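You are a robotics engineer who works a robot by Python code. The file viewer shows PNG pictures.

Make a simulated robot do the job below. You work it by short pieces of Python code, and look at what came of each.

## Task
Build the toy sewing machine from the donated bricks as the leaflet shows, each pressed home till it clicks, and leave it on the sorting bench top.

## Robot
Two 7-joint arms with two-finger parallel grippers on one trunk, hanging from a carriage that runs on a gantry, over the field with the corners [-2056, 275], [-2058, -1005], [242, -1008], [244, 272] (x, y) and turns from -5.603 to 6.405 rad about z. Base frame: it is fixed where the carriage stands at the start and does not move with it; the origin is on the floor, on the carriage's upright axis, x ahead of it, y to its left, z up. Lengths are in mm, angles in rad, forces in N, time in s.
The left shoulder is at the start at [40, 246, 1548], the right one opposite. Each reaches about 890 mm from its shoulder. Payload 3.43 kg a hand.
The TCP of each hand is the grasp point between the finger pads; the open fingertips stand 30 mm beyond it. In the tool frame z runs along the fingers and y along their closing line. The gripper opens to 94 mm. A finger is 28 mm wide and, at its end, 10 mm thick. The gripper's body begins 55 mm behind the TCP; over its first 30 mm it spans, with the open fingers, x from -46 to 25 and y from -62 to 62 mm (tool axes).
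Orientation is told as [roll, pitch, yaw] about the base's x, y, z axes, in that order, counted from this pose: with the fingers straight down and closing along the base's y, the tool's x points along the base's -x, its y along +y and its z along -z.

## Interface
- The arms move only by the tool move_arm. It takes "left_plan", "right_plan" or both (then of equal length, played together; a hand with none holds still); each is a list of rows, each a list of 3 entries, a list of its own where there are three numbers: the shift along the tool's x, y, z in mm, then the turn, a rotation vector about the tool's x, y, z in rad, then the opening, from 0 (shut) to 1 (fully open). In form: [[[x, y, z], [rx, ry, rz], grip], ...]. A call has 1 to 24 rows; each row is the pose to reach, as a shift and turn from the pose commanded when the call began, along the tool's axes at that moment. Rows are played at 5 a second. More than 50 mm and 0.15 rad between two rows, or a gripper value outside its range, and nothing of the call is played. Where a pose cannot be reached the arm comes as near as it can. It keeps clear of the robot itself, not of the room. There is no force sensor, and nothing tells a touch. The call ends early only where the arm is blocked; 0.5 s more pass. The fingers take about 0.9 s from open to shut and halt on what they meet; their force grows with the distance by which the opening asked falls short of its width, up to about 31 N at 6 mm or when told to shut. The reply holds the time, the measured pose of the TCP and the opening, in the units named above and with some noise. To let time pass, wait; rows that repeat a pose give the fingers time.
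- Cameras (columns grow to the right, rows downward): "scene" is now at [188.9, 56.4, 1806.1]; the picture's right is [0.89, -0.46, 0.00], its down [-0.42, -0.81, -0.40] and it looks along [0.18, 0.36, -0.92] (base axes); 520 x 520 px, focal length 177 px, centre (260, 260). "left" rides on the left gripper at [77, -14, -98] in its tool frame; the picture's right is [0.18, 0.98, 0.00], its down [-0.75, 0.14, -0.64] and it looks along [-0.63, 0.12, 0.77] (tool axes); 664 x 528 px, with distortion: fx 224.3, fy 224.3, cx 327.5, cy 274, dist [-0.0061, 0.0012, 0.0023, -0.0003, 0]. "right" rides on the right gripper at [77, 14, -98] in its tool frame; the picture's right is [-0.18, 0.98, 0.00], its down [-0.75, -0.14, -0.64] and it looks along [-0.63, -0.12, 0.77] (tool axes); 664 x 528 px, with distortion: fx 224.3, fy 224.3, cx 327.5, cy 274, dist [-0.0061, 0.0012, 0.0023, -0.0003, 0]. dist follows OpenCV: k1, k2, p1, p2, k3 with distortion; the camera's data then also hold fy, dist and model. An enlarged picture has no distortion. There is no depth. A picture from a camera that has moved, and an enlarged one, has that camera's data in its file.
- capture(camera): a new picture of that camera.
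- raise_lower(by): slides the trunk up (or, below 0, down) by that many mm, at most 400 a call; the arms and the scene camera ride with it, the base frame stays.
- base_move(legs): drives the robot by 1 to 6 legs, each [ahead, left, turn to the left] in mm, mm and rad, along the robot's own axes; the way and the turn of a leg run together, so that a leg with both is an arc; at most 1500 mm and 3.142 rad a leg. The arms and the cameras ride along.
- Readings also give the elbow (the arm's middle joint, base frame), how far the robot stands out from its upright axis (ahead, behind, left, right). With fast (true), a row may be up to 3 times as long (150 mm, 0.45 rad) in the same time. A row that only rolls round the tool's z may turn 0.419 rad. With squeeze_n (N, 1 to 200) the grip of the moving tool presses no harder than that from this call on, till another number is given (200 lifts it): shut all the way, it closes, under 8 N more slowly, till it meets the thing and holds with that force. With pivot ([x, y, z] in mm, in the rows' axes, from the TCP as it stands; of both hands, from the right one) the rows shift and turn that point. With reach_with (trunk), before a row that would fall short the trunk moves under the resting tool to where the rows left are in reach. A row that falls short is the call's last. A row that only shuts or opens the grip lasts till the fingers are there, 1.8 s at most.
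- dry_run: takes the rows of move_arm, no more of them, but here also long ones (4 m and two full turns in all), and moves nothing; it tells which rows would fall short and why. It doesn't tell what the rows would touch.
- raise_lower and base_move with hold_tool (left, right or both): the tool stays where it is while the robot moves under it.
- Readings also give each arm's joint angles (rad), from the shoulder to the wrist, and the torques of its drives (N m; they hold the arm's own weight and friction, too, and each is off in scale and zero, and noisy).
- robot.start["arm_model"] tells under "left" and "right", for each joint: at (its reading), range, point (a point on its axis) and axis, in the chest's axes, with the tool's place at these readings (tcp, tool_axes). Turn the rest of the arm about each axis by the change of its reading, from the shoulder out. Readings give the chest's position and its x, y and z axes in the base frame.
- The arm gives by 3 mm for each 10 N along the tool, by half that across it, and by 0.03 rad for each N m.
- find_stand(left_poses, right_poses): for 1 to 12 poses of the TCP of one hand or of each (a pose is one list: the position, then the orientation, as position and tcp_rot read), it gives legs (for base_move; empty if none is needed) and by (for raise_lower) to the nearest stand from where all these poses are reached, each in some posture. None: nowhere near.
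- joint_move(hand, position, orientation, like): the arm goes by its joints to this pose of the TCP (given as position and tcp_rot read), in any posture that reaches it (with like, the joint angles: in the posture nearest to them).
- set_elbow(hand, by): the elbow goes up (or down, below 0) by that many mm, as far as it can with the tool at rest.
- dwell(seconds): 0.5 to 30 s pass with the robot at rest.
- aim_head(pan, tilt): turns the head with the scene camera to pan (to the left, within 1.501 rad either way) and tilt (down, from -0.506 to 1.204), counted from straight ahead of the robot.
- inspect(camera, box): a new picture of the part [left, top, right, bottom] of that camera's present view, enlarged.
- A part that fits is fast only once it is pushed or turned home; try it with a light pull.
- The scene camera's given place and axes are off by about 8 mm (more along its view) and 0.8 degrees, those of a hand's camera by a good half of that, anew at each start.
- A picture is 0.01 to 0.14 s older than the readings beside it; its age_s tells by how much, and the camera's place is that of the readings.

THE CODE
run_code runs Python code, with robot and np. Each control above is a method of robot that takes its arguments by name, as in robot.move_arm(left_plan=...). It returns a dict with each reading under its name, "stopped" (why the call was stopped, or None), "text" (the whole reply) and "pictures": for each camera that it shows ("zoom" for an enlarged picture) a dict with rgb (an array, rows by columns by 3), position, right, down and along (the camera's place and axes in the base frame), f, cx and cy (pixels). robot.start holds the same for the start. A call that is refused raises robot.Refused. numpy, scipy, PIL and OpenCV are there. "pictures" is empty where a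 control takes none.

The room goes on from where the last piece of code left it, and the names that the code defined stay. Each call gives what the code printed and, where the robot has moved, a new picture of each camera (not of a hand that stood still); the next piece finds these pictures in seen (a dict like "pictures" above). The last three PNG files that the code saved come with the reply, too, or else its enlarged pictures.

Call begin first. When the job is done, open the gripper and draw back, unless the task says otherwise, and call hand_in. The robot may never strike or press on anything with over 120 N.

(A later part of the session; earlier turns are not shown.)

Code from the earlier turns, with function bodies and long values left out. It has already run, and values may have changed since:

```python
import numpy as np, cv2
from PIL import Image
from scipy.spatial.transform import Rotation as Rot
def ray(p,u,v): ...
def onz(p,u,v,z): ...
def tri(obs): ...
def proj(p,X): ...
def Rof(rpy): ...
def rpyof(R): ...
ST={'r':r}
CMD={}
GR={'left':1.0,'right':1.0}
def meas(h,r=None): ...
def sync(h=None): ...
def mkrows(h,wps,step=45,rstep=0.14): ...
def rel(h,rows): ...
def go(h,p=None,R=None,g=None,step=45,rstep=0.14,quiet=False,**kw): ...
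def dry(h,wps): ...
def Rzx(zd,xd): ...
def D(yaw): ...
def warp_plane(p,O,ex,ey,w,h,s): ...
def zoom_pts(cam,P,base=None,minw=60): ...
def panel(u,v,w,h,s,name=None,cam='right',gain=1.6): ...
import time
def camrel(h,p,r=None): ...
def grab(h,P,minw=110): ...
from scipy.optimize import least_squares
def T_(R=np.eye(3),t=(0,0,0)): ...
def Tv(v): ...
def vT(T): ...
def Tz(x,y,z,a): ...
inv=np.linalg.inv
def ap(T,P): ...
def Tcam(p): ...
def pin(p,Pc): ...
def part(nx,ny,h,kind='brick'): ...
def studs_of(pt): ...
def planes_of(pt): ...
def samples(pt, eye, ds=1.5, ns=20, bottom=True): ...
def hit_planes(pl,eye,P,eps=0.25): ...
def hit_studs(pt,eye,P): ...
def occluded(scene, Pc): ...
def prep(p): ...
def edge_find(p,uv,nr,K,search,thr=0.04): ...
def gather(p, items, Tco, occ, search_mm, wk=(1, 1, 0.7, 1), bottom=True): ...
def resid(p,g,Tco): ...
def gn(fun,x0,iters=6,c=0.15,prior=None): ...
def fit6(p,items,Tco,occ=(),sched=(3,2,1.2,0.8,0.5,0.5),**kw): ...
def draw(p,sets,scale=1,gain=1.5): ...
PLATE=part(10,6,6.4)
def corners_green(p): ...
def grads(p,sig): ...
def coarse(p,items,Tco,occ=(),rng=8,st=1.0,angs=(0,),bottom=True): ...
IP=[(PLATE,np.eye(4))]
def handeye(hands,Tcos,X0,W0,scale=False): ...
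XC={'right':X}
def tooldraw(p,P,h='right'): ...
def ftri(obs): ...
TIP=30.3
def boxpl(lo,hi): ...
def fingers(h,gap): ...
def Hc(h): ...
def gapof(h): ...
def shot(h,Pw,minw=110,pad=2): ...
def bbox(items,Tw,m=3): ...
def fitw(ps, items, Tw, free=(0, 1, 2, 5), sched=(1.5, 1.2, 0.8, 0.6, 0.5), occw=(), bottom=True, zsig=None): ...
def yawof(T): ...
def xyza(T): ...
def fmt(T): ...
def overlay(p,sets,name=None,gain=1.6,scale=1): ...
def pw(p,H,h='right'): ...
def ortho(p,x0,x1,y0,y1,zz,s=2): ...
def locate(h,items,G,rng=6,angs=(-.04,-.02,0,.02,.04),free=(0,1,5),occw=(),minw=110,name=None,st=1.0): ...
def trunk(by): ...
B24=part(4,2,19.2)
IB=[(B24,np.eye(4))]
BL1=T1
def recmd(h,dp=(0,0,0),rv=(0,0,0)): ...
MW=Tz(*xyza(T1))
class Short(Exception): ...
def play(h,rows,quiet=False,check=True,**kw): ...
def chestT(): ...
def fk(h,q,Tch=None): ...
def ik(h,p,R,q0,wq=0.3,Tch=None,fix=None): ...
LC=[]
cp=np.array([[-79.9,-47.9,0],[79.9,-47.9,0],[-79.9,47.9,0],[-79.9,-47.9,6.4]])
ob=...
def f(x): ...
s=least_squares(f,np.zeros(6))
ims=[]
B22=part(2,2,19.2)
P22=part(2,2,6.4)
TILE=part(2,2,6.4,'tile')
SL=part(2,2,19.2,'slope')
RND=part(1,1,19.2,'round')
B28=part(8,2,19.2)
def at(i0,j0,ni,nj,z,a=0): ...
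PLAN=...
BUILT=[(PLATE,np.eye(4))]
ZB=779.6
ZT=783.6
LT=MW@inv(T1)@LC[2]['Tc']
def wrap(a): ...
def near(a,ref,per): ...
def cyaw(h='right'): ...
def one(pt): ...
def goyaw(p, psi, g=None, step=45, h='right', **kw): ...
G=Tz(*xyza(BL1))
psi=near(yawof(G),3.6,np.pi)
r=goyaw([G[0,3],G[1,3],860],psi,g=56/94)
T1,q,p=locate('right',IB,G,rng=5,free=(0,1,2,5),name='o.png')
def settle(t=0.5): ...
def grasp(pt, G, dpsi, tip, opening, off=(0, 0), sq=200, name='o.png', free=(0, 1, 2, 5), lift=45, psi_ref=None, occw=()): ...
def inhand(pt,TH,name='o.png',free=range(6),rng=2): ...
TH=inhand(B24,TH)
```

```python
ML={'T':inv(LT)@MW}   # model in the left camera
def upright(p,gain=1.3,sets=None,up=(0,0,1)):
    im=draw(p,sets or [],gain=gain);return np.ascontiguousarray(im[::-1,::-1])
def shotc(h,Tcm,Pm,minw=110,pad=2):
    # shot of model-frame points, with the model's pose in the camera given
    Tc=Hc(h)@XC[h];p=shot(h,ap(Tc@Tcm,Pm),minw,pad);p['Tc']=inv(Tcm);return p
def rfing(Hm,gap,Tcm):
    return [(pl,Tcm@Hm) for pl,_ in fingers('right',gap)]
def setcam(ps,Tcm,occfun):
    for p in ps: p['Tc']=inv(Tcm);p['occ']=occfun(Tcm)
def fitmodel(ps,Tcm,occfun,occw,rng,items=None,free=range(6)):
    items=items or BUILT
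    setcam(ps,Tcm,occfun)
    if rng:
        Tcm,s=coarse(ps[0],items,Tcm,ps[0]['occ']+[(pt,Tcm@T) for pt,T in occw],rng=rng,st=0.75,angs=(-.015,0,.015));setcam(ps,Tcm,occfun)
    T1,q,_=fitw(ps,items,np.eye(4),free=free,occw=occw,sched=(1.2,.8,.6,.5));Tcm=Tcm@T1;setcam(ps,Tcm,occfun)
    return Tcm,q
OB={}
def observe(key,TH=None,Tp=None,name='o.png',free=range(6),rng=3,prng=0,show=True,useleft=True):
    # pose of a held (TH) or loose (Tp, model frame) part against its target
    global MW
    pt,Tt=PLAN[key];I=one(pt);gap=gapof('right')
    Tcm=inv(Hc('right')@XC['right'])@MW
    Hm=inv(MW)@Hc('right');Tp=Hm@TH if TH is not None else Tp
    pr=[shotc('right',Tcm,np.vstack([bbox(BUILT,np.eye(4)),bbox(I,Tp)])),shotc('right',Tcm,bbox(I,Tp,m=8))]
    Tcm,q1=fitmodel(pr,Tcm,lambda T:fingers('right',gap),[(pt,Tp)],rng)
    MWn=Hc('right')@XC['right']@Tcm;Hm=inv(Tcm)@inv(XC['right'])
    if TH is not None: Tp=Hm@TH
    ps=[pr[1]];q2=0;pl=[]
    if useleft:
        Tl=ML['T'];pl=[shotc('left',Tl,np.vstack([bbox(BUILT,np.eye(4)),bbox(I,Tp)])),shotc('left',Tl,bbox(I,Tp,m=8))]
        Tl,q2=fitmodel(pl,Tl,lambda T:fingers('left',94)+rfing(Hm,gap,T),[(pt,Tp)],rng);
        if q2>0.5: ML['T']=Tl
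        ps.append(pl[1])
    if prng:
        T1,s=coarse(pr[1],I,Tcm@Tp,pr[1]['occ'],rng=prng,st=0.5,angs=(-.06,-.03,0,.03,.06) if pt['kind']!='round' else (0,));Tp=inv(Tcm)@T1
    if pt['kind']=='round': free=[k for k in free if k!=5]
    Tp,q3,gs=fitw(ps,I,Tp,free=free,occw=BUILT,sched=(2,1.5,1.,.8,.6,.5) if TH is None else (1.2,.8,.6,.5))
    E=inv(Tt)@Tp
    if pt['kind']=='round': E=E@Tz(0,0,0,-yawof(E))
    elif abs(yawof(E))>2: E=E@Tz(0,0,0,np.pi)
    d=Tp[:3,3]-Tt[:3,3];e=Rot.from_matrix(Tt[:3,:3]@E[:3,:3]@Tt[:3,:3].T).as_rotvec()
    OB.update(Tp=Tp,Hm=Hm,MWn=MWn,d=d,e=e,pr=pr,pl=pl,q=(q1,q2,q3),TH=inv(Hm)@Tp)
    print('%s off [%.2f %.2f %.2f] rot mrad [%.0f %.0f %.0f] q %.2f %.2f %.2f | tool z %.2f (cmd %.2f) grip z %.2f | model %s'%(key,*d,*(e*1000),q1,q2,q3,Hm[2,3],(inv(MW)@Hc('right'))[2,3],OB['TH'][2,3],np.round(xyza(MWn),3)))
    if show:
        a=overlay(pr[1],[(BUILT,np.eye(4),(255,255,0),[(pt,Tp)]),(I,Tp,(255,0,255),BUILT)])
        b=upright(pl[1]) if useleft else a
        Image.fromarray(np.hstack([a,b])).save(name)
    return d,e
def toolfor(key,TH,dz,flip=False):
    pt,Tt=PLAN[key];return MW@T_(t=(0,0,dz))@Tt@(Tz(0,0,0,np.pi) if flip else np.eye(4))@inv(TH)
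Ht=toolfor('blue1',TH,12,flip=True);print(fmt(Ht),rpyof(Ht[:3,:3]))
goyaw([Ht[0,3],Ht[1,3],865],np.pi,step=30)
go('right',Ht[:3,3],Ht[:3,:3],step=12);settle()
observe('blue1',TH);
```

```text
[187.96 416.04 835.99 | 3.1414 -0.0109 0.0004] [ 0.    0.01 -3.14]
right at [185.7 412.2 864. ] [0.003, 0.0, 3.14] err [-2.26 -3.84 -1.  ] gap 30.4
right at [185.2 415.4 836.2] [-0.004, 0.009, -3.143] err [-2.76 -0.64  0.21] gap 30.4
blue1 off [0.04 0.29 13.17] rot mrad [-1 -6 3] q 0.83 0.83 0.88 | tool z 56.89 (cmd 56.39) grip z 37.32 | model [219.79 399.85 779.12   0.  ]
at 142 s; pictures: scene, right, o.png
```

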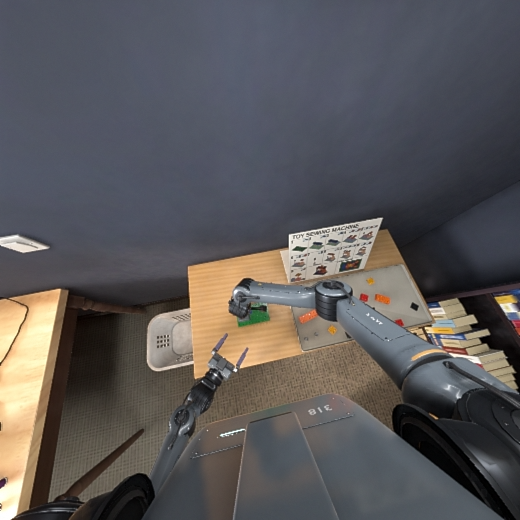

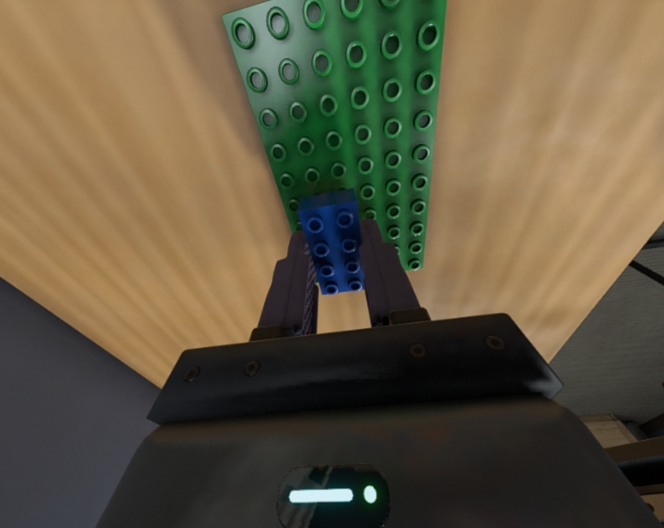

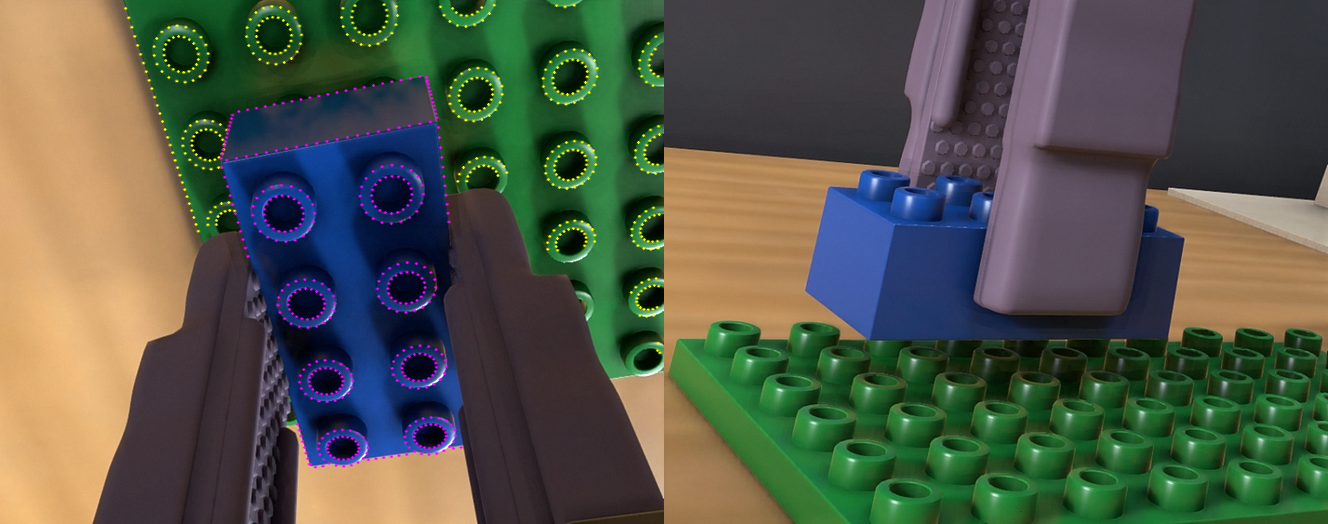

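```python
TH=OB['TH']
def nudge(dm,e=(0,0,0),step=3):
    # shift (model axes) and turn about the part's bottom centre
    Rm=MW[:3,:3];Rw=Rot.from_rotvec(Rm@np.array(e,float)).as_matrix()
    c=ap(Hc('right'),OB['TH'][:3,3]);p=c+Rw@(CMD['right'][0]-c)+Rm@np.array(dm,float)
    r=go('right',p,Rw@CMD['right'][1],step=step,quiet=True);settle();return r
d,e=OB['d'],OB['e']
nudge([-d[0],-d[1],6.5-d[2]],-e);d,e=observe('blue1',TH)
for k in range(4):
    if max(abs(d[0]),abs(d[1]))>0.8: break
    nudge([0,0,-1.5]);d,e=observe('blue1',TH,rng=0);print('   ',ST['r']['right_joint torques'])
```

```text
blue1 off [0.24 0.79 6.42] rot mrad [-0 -5 3] q 0.83 0.81 0.87 | tool z 50.13 (cmd 49.71) grip z 37.31 | model [219.39 399.06 778.98  -0.  ]
blue1 off [0.39 0.61 1.65] rot mrad [-28 -25 -11] q 0.33 0.81 0.72 | tool z 45.70 (cmd 48.21) grip z 37.65 | model [219.17 400.01 780.8    0.01]
    [18.29, -5.83, 10.39, 7.16, -0.06, 0.14, -0.14]
blue1 off [0.15 0.64 2.16] rot mrad [-33 7 1] q 0.51 0.81 0.74 | tool z 46.07 (cmd 46.71) grip z 37.52 | model [219.55 399.55 779.86   0.  ]
    [17.57, -5.26, 9.99, 6.85, 0.11, 0.13, -0.1]
blue1 off [0.06 0.56 1.58] rot mrad [-40 14 2] q 0.47 0.81 0.72 | tool z 45.51 (cmd 45.21) grip z 37.56 | model [219.65 399.64 779.01   0.  ]
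    [16.31, -4.95, 9.1, 5.6, 0.66, 0.09, -0.09]
blue1 off [0.00 0.61 1.07] rot mrad [-37 18 -1] q 0.44 0.81 0.74 | tool z 45.13 (cmd 43.71) grip z 37.69 | model [219.68 399.75 777.97   0.01]
    [14.7, -4.7, 7.93, 5.66, 0.73, 0.25, -0.08]
at 148 s; pictures: scene, right, o.png
```

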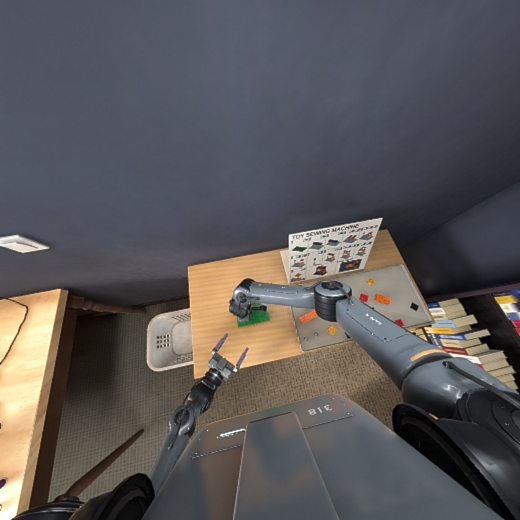

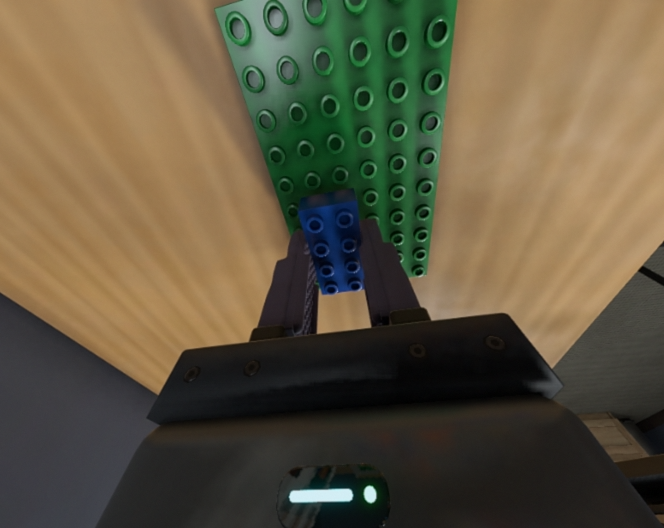

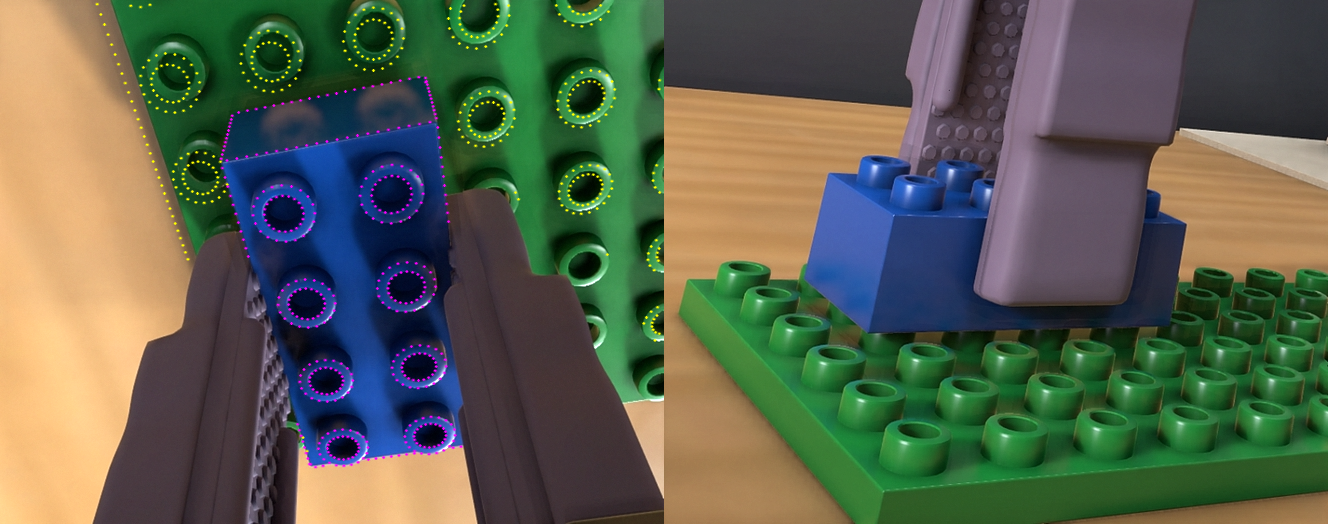

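```python
def fitmodel(ps,Tcm,occfun,occw,rng,items=None,free=range(6),dzs=(0,-2,-4,-7,-10,2)):
    items=items or BUILT;best=(-1,Tcm);T00=Tcm
    for dz in dzs:
        Tcm=T00@T_(t=(0,0,dz));setcam(ps,Tcm,occfun)
        Tcm,s=coarse(ps[0],items,Tcm,ps[0]['occ']+[(pt,Tcm@T) for pt,T in occw],rng=max(rng,2.25),st=0.75,angs=(-.012,0,.012));setcam(ps,Tcm,occfun)
        T1,q,_=fitw(ps,items,np.eye(4),free=(0,1,2,5),occw=occw,sched=(1.2,.9));Tcm=Tcm@T1;setcam(ps,Tcm,occfun)
        T1,q,_=fitw(ps,items,np.eye(4),free=free,occw=occw,sched=(.9,.7,.5));Tcm=Tcm@T1
        if q>best[0]: best=(q,Tcm)
        if q>QOK: break
    setcam(ps,best[1],occfun)
    return best[1],best[0]
QOK=0.68
t0=time.time();d,e=observe('blue1',TH);print(time.time()-t0)
```

```text
blue1 off [0.23 0.87 4.39] rot mrad [-4 1 5] q 0.83 0.81 0.86 | tool z 48.12 (cmd 43.71) grip z 37.33 | model [219.43 398.95 775.13  -0.  ]
8.569013595581055
at 148 s; pictures: o.png
```

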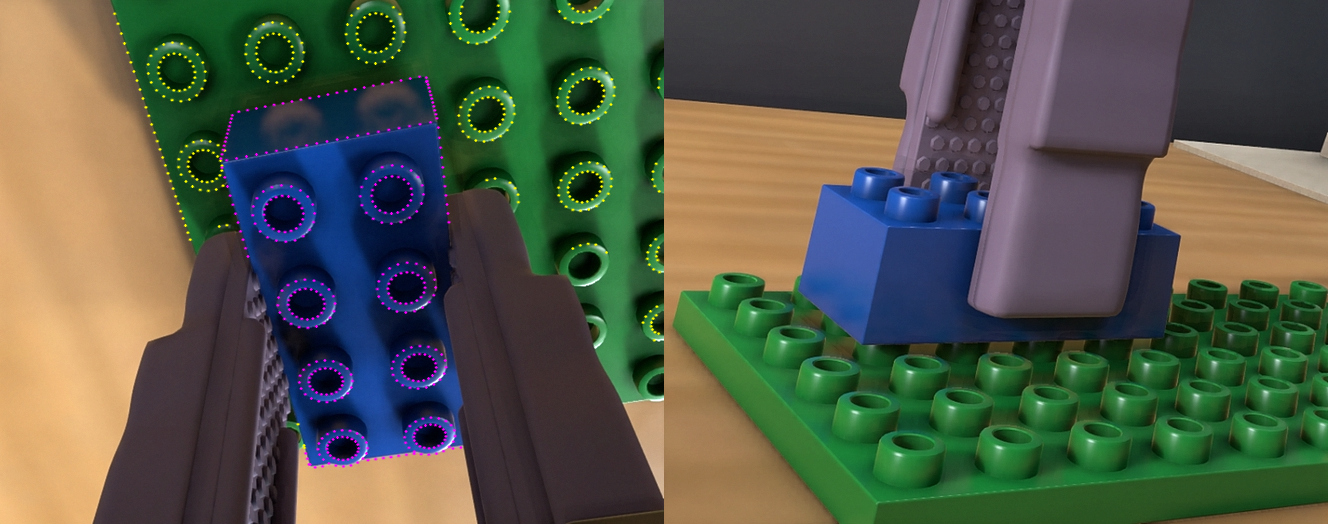

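```python
nudge([0,0,6.0]);d,e=observe('blue1',TH)
for k in range(4):
    if max(abs(d[0]),abs(d[1]))<0.15: break
    c=np.array([-d[0],-d[1],0]);nudge(c);print('  corr',c);d,e=observe('blue1',TH)
```

```text
blue1 off [0.50 0.94 6.50] rot mrad [-3 -1 4] q 0.82 0.82 0.87 | tool z 50.23 (cmd 49.71) grip z 37.32 | model [219.17 398.89 779.    -0.  ]
  corr [-0.5  -0.94  0.  ]
blue1 off [0.35 -0.10 6.47] rot mrad [-3 -0 4] q 0.84 0.82 0.87 | tool z 50.25 (cmd 49.71) grip z 37.38 | model [218.8  398.97 779.    -0.  ]
  corr [-0.35  0.1   0.  ]
blue1 off [0.31 -0.07 6.48] rot mrad [-3 -0 4] q 0.83 0.82 0.88 | tool z 50.21 (cmd 49.71) grip z 37.33 | model [218.51 399.02 779.03  -0.  ]
  corr [-0.31  0.07  0.  ]
blue1 off [0.29 -0.08 6.47] rot mrad [-3 -0 4] q 0.83 0.82 0.87 | tool z 50.23 (cmd 49.71) grip z 37.36 | model [218.2  399.11 779.01  -0.  ]
  corr [-0.29  0.08  0.  ]
blue1 off [-0.99 -0.89 6.40] rot mrad [-2 1 4] q 0.84 0.81 0.88 | tool z 50.19 (cmd 49.71) grip z 37.38 | model [219.18 400.03 779.06  -0.  ]
at 153 s; pictures: scene, o.png
```

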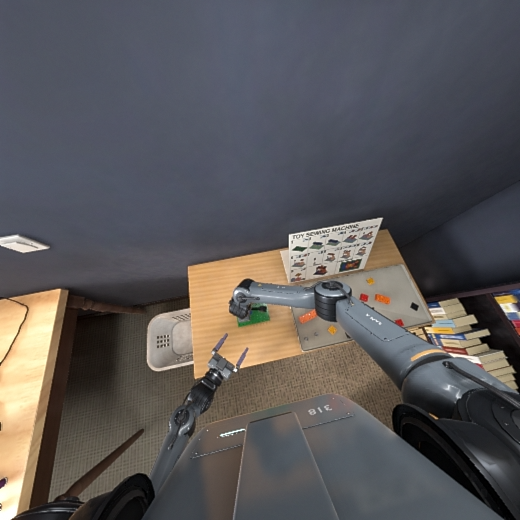

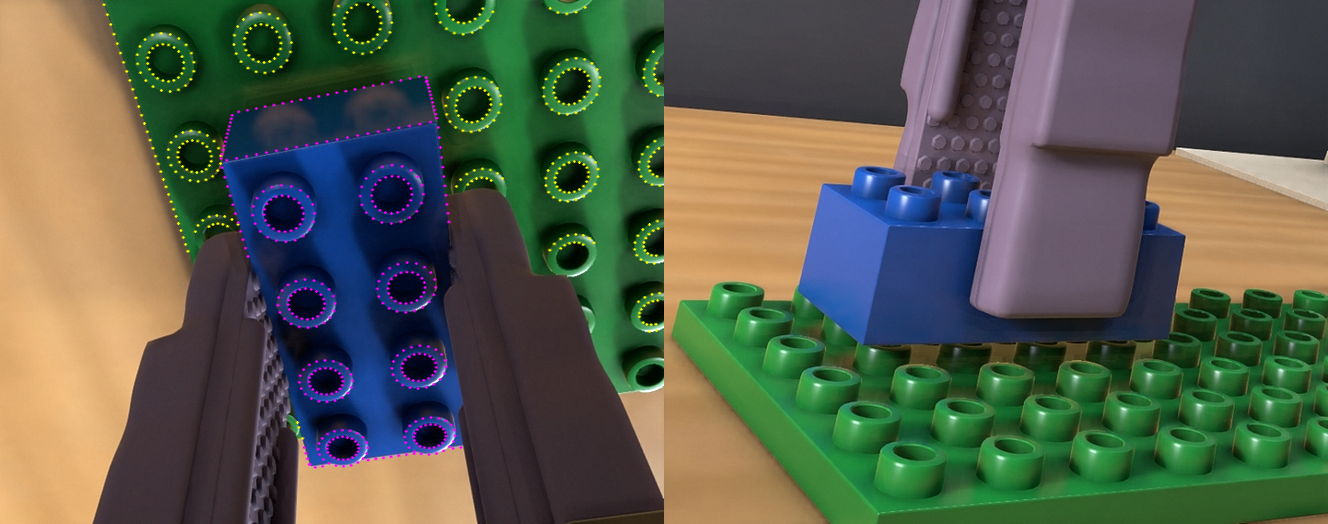

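```python
def redo(dm,e=(0,0,0),up=14,slow=3.5):
    Rm=MW[:3,:3];Rw=Rot.from_rotvec(Rm@np.array(e,float)).as_matrix()
    c=ap(Hc('right'),OB['TH'][:3,3]);p=c+Rw@(CMD['right'][0]-c)+Rm@np.array(dm,float);R=Rw@CMD['right'][1];g=GR['right']
    p0,R0_=CMD['right'];top=p+[0,0,up]
    rows=[(np.r_[p0[:2],(p0[2]+top[2])/2],R0_,g),(top,R,g),(top,R,g)]
    n=int(np.ceil(up/slow));rows+=[(top+(p-top)*k/n,R,g) for k in range(1,n+1)]
    r=play('right',rows,quiet=True,check=False);settle();return r
redo([0.3,0.2,-0.8]);d,e=observe('blue1',TH)
for k in range(4):
    c=np.array([-d[0],-d[1],0])*0.9;redo(c);print('  corr',c);d,e=observe('blue1',TH)
```

```text
blue1 off [-1.28 -0.54 5.92] rot mrad [-1 1 4] q 0.82 0.81 0.85 | tool z 49.72 (cmd 48.91) grip z 37.40 | model [219.75 399.89 778.73  -0.  ]
  corr [1.15 0.49 0.  ]
blue1 off [0.19 0.54 5.43] rot mrad [-2 0 4] q 0.84 0.81 0.86 | tool z 49.23 (cmd 48.91) grip z 37.39 | model [219.43 399.29 779.22  -0.  ]
  corr [-0.17 -0.49  0.  ]
blue1 off [-0.35 -0.33 4.91] rot mrad [-2 -0 4] q 0.83 0.82 0.87 | tool z 48.68 (cmd 48.91) grip z 37.37 | model [219.84 399.66 779.8   -0.  ]
  corr [0.32 0.29 0.  ]
blue1 off [0.06 0.07 4.51] rot mrad [-4 -0 4] q 0.83 0.82 0.87 | tool z 48.21 (cmd 48.91) grip z 37.30 | model [219.74 399.54 780.21  -0.  ]
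  corr [-0.05 -0.06  0.  ]
blue1 off [0.17 -0.14 5.35] rot mrad [-2 -0 4] q 0.84 0.83 0.87 | tool z 49.06 (cmd 48.91) grip z 37.30 | model [219.59 399.73 779.37  -0.  ]
at 164 s; pictures: scene, o.png
```

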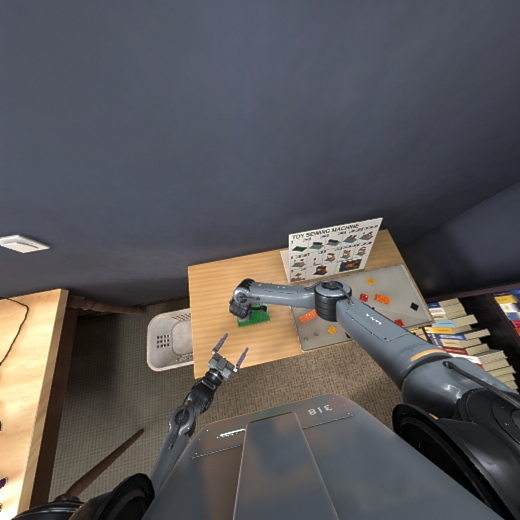

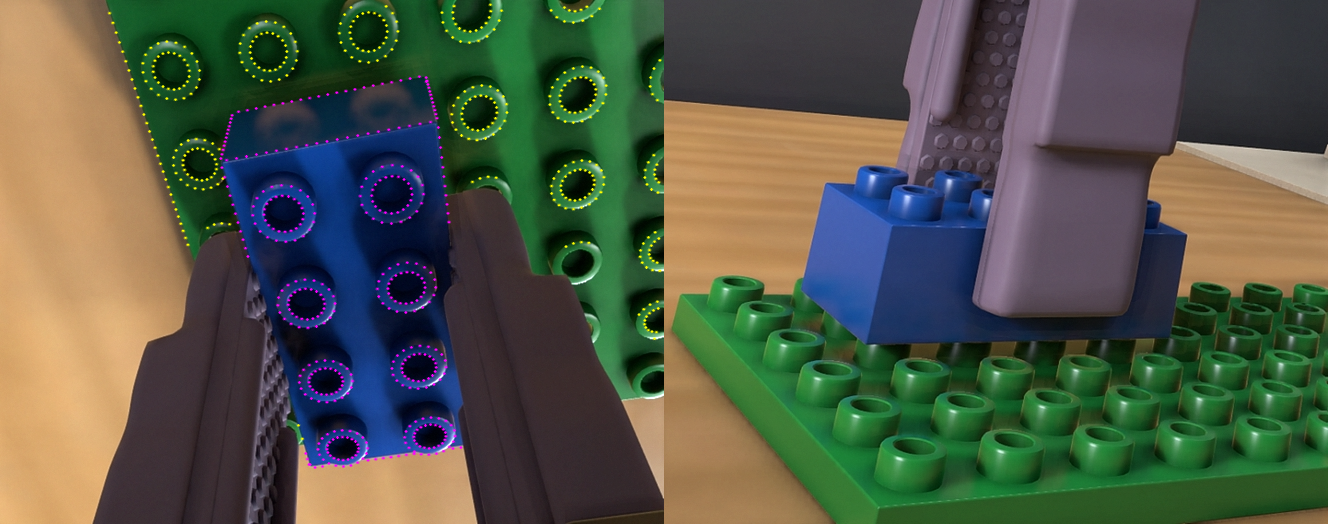

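```python
for k in range(4):
    nudge([0,0,-2.0]);d,e=observe('blue1',TH);print('   ',ST['r']['right_joint torques'])
    if d[2]<0.3: break
```

```text
blue1 off [-0.19 -0.07 3.68] rot mrad [-3 0 2] q 0.83 0.81 0.88 | tool z 47.49 (cmd 46.91) grip z 37.40 | model [219.95 399.67 778.99   0.  ]
    [17.51, -5.02, 9.95, 7.01, -0.19, 0.15, -0.14]
blue1 off [-0.18 -0.09 3.47] rot mrad [-4 0 2] q 0.82 0.82 0.86 | tool z 47.31 (cmd 44.91) grip z 37.43 | model [219.92 399.66 777.18   0.  ]
    [16.88, -4.74, 9.36, 6.09, 0.28, 0.13, -0.16]
blue1 off [-0.21 -0.07 3.26] rot mrad [-5 0 3] q 0.84 0.81 0.88 | tool z 47.04 (cmd 42.91) grip z 37.38 | model [219.96 399.68 775.38  -0.  ]
    [15.65, -4.13, 8.3, 4.84, 0.73, 0.14, -0.16]
blue1 off [-0.24 -0.02 3.08] rot mrad [-5 1 3] q 0.83 0.81 0.88 | tool z 46.82 (cmd 40.91) grip z 37.34 | model [219.98 399.67 773.56  -0.  ]
    [15.26, -3.92, 7.96, 4.2, 1.05, 0.13, -0.18]
at 167 s; pictures: scene, o.png
```

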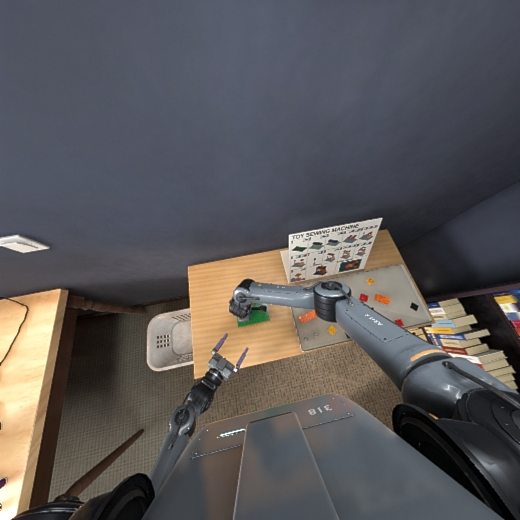

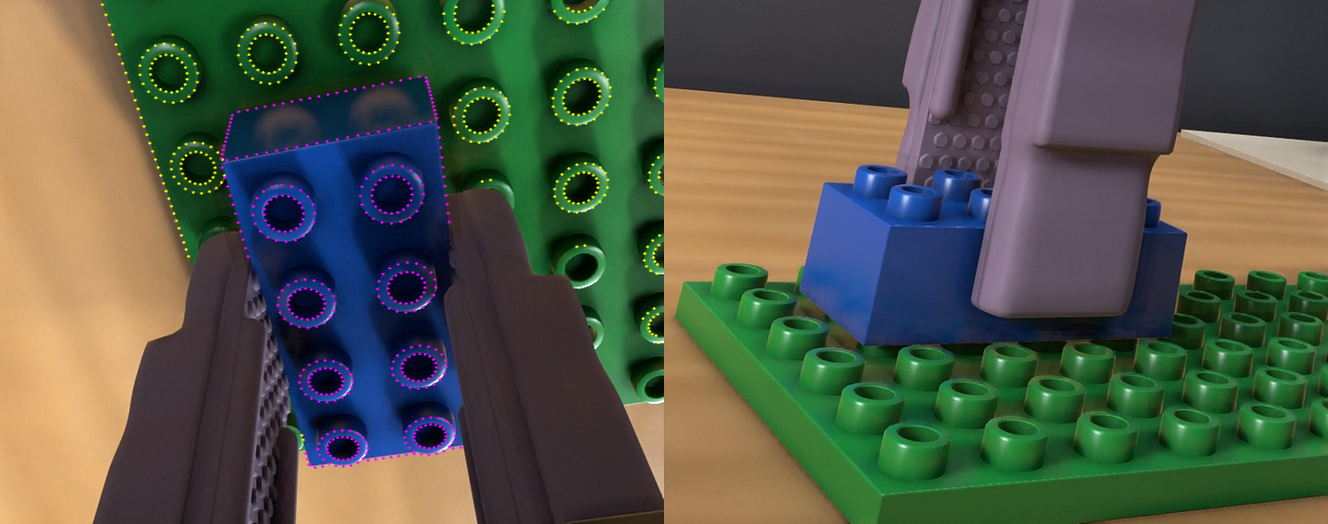

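```python
for k in range(5):
    nudge([0,0,-2.0]);d,e=observe('blue1',TH);print('   ',ST['r']['right_joint torques'])
    if d[2]<0.3: break
```

```text
blue1 off [-0.26 -0.03 2.81] rot mrad [-5 0 3] q 0.79 0.81 0.88 | tool z 46.75 (cmd 38.91) grip z 37.54 | model [219.93 399.63 771.7   -0.  ]
    [14.36, -3.21, 7.07, 3.46, 1.4, 0.09, -0.18]
blue1 off [-0.22 -0.01 0.26] rot mrad [-3 0 3] q 0.79 0.81 0.87 | tool z 44.04 (cmd 36.91) grip z 37.37 | model [219.92 399.65 772.3   -0.  ]
    [14.61, -3.11, 7.19, 3.56, 1.72, 0.06, -0.21]
at 169 s; pictures: scene, o.png
```

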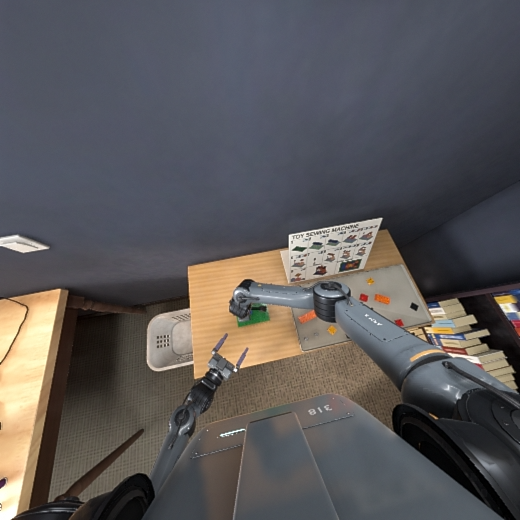

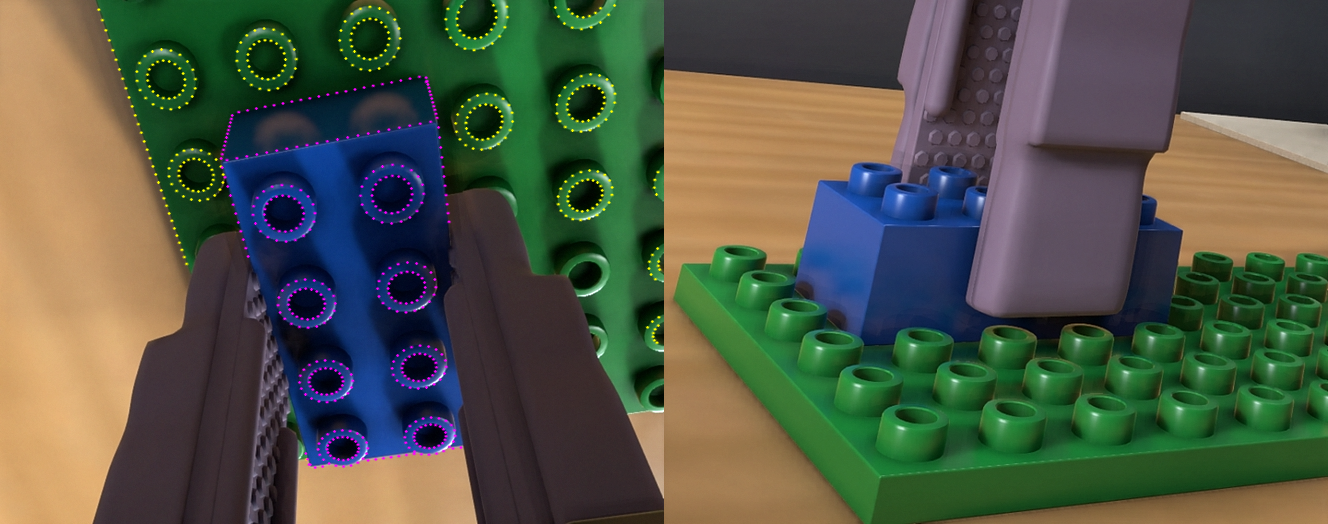

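```python
nudge([0,0,-4.0]);d,e=observe('blue1',TH)
nudge([0,0,10.5],step=4);d,e=observe('blue1',TH)
go('right',g=44/94);nudge([0,0,25],step=8)
d,e=observe('blue1',Tp=PLAN['blue1'][1])
```

```text
blue1 off [-0.17 0.08 0.07] rot mrad [-0 5 3] q 0.78 0.80 0.84 | tool z 43.51 (cmd 32.91) grip z 37.03 | model [219.94 399.64 768.78  -0.  ]
blue1 off [-0.25 0.01 0.08] rot mrad [-0 6 3] q 0.84 0.81 0.88 | tool z 43.85 (cmd 43.41) grip z 37.36 | model [219.94 399.62 779.16  -0.  ]
right at [185.9 414.8 823.5] [0.001, 0.005, -3.139] err [-2.34 -0.64  0.49] gap 44.5
blue1 off [-0.11 0.05 0.19] rot mrad [1 2 1] q 0.84 0.80 0.86 | tool z 68.62 (cmd 68.41) grip z 62.02 | model [219.07 398.38 779.32   0.  ]
at 174 s; pictures: scene, right, o.png
```

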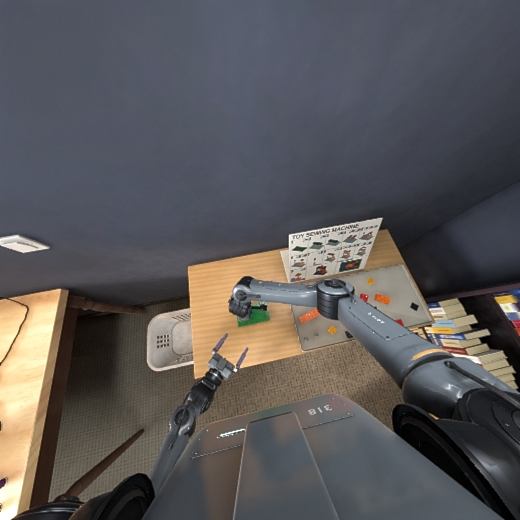

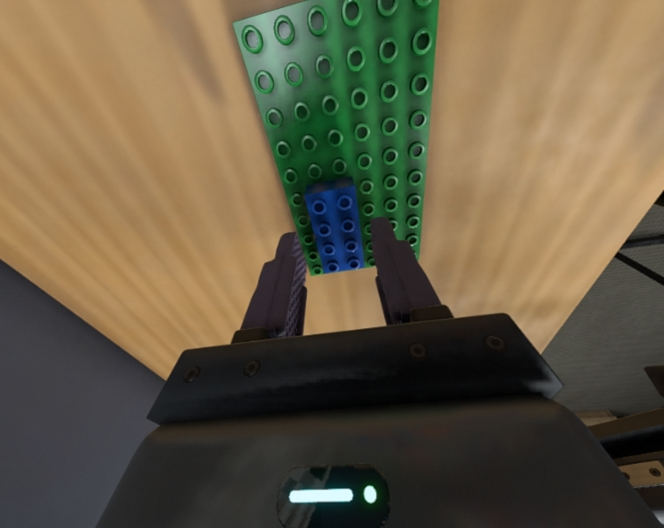

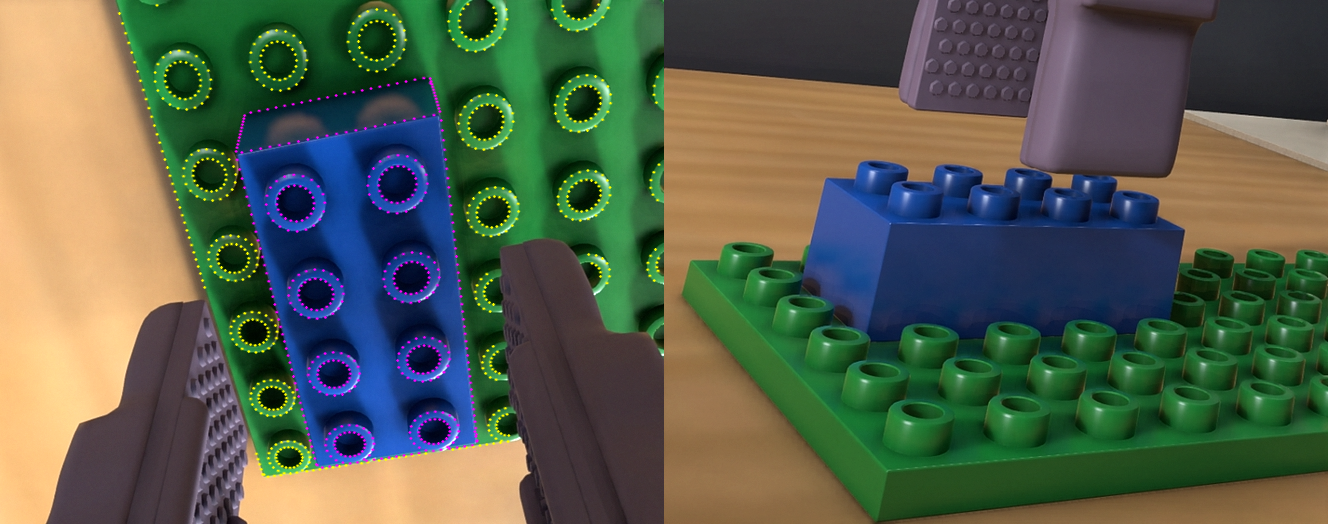

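```python
BUILT.append(PLAN['blue1'])
goyaw([300,380,900],np.pi,g=1.0)
SV=[]
for x in (520,720,900):
    r=goyaw([x,330,930],1.75 if x<800 else 1.6);settle();SV.append(pw(robot.capture(camera='right')['pictures']['right'],Hc('right')));print(r['right_joint angles'],r['right_elbow'])
ims=[ortho(q,x-140,x+160,180,520,800,s=2) for q,x in zip(SV,(520,720,900))]
for im,x in zip(ims,(520,720,900)):
    for gx in range(400,1100,50):
        u=int((gx-(x-140))*2)
        if 0<=u<600: cv2.line(im,(u,0),(u,12),(255,255,255),1);cv2.putText(im,str(gx),(u-14,26),0,0.4,(255,255,255),1)
    for gy in range(200,520,50): v=int((520-gy)*2);cv2.line(im,(0,v),(12,v),(255,255,255),1);cv2.putText(im,str(gy),(14,v+4),0,0.4,(255,255,255),1)
Image.fromarray(np.hstack(ims)).save('o.png')
```

```text
right at [299.8 382.2 900.3] [-0.001, 0.005, -3.138] err [-0.2  2.2  0.3] gap 93.7
right at [517.7 330.  929.4] [0.003, 0.0, 1.752] err [-2.3  0.  -0.6] gap 93.7
[0.508, 1.127, -1.393, 2.114, -0.997, -0.744, 2.103] [773.8, 237.8, 1311.9]
right at [716.2 330.9 930.9] [0.001, 0.0, 1.756] err [-3.8  0.9  0.9] gap 93.7
[0.415, 1.51, -1.36, 1.899, -0.665, -0.318, 1.613] [821.3, 175.0, 1414.6]
right at [896.9 331.2 930.8] [0.003, 0.004, 1.6] err [-3.1  1.2  0.8] gap 93.7
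[0.382, 1.538, -1.33, 1.403, -0.63, 0.108, 1.457] [819.1, 171.0, 1423.2]
at 183 s; pictures: scene, right, o.png
```

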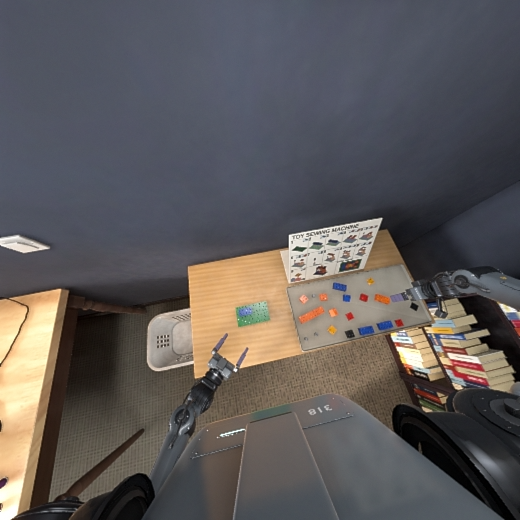

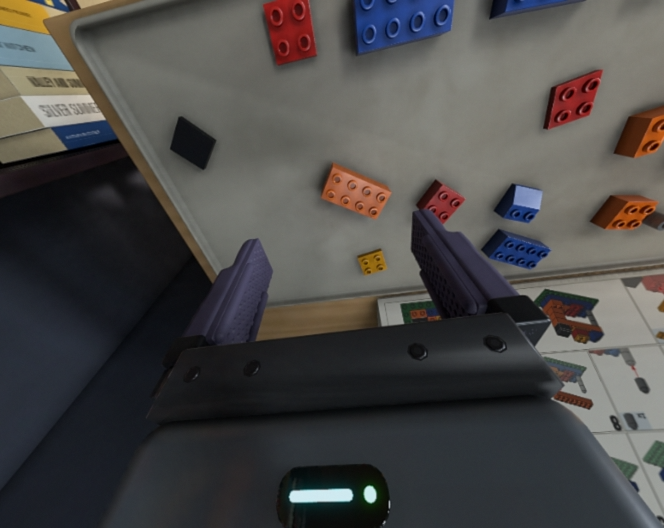

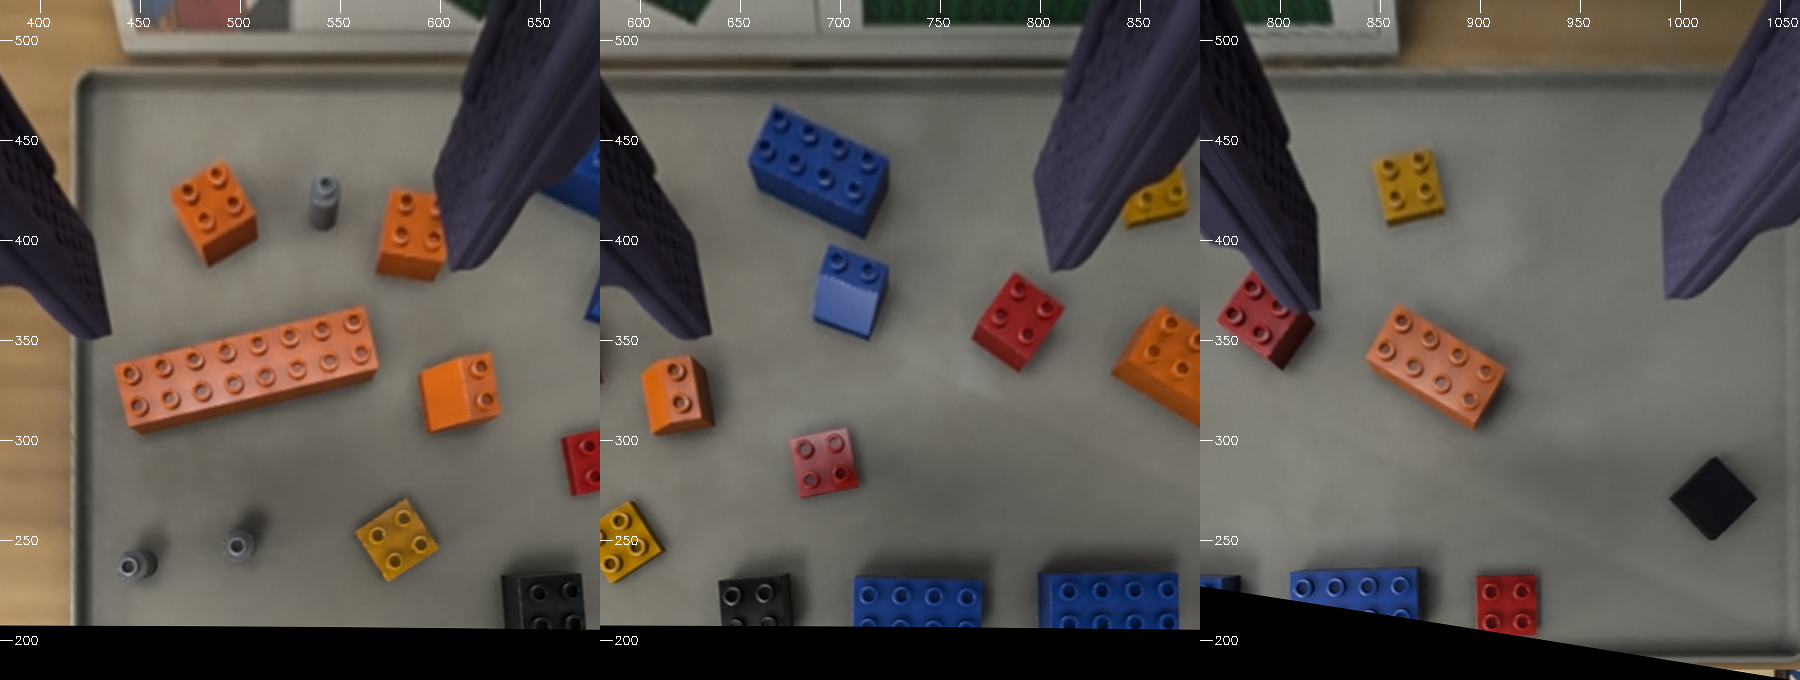

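```python
def hover(pt,x,y,a,psi,opening,zb=None,rng=7,da=0.15,name='o.png',hz=75,free=(0,1,2,5)):
    zb=ZT if zb is None else zb
    if CMD['right'][0][2]<zb+hz+20 : go('right',np.r_[CMD['right'][0][:2],zb+hz+25],quiet=True)
    goyaw([x,y,max(CMD['right'][0][2],zb+hz+25)],psi,g=opening/94,quiet=True)
    r=goyaw([x,y,zb+hz],psi,quiet=True,step=20);settle()
    angs=np.arange(-da,da+.001,0.03) if pt['kind']!='round' else (0,)
    G=Tz(x,y,zb,a);I=one(pt)
    if pt['kind']=='round': free=tuple(k for k in free if k!=5)
    T1,q,p=locate('right',I,G,rng=rng,angs=angs,free=free,name=name);print('found',fmt(T1),round(q,2),r['right_joint angles'])
    return Tz(*xyza(T1))
G=hover(B24,691,440,-0.43+np.pi,2.71,60)
```

```text
found [687.22 441.30 783.06 | 0.0000 0.0000 2.7052] 0.9 [0.574, 1.136, -1.361, 1.484, -0.805, -0.302, 0.611]
at 187 s; pictures: scene, right, o.png
```

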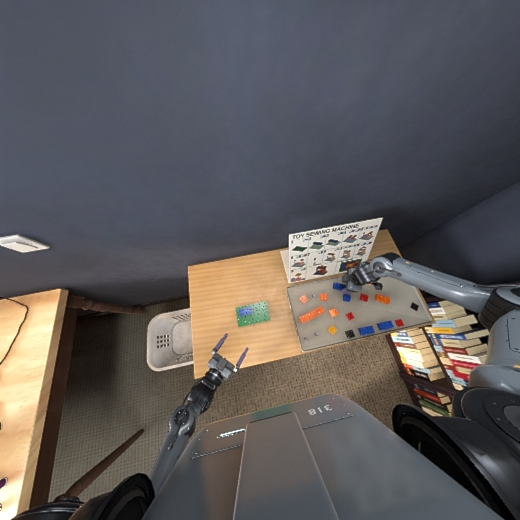

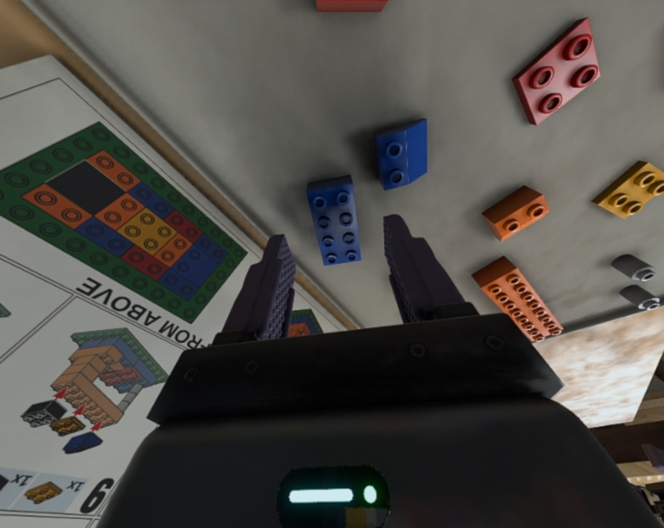

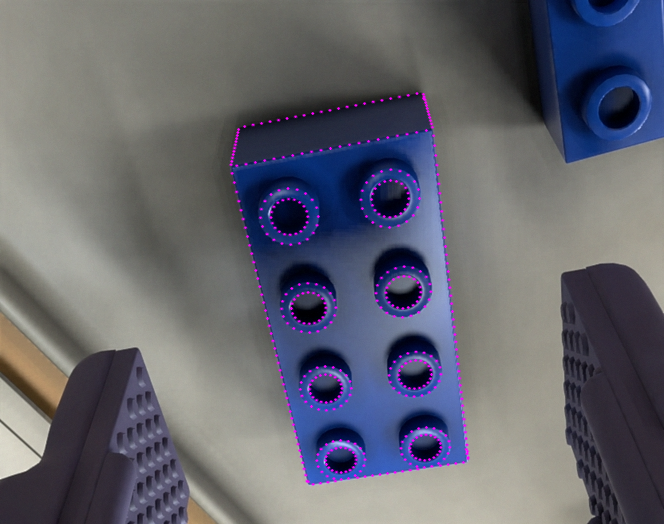

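```python
TH=grasp(B24,G,0,8,42);TH=inhand(B24,TH)
def carry(key,TH,psi,away=(0,0),dz=24,zc=900,rng=3):
    pt,Tt=PLAN[key]
    if pt['kind']=='round':
        TH=TH@Tz(0,0,0,0);Ht=T_(D(psi),[0,0,0]);Ht[:3,3]=ap(MW,Tt[:3,3]+[0,0,dz])-Ht[:3,:3]@TH[:3,3]
    else:
        per=np.pi/2 if (pt['nx']==pt['ny'] and pt['kind']!='slope') else (np.pi if pt['kind']!='slope' else 2*np.pi)
        c=[(abs(wrap(rpyof((MW@Tt@inv(TH@Tz(0,0,0,k*per)))[:3,:3])[2]-psi)),k) for k in range(int(round(2*np.pi/per)))]
        assert min(c)[0]<0.2,c
        TH=TH@Tz(0,0,0,min(c)[1]*per);Ht=toolfor(key,TH,dz)
    p=Ht[:3,3]+MW[:3,:3]@np.r_[away,0];zc=max(zc,p[2]+20)
    go('right',np.r_[CMD['right'][0][:2],zc],quiet=True)
    goyaw([p[0],p[1],zc],psi,step=40,quiet=True)
    r=go('right',p,Ht[:3,:3],step=12,quiet=True);settle();print(r['right_joint angles'],r['right_elbow'])
    observe(key,TH,rng=rng);return OB['TH']
TH=carry('blue2',TH,np.pi,away=(2.5,0))
d,e=OB['d'],OB['e']
nudge([2.0-d[0],-d[1],7-d[2]],-e,step=4);d,e=observe('blue2',TH)
```

```text
seen [688.63 440.84 783.24 | 0.0000 0.0000 2.7011] 0.91 tool [1.47 -0.18 58.31 | 3.1416 0.0000 -3.1374]
  seen [688.26 440.55 783.16 | 0.0000 0.0000 2.7065] 0.9 tool [-0.20 0.42 38.39 | -3.1416 0.0000 3.1362]
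right at [686.5 441.4 821.8] [-0.002, -0.002, 2.703] err [-2.13  0.56  0.26] gap 30.4
in hand [-0.53 -0.20 38.51 | -3.1410 0.0074 3.1353] 0.92 gap 30.4
[0.763, 0.206, -1.66, 1.375, -1.108, -0.721, 1.035] [521.7, 380.5, 1212.8]
blue2 off [0.19 0.37 24.21] rot mrad [-4 -8 2] q 0.94 0.78 0.85 | tool z 68.49 (cmd 68.91) grip z 37.88 | model [221.93 399.74 780.27   0.01]
blue2 off [3.98 0.20 7.50] rot mrad [2 0 0] q 0.95 0.80 0.86 | tool z 51.93 (cmd 51.70) grip z 38.03 | model [219.88 399.86 779.61   0.  ]
at 201 s; pictures: scene, right, o.png
```

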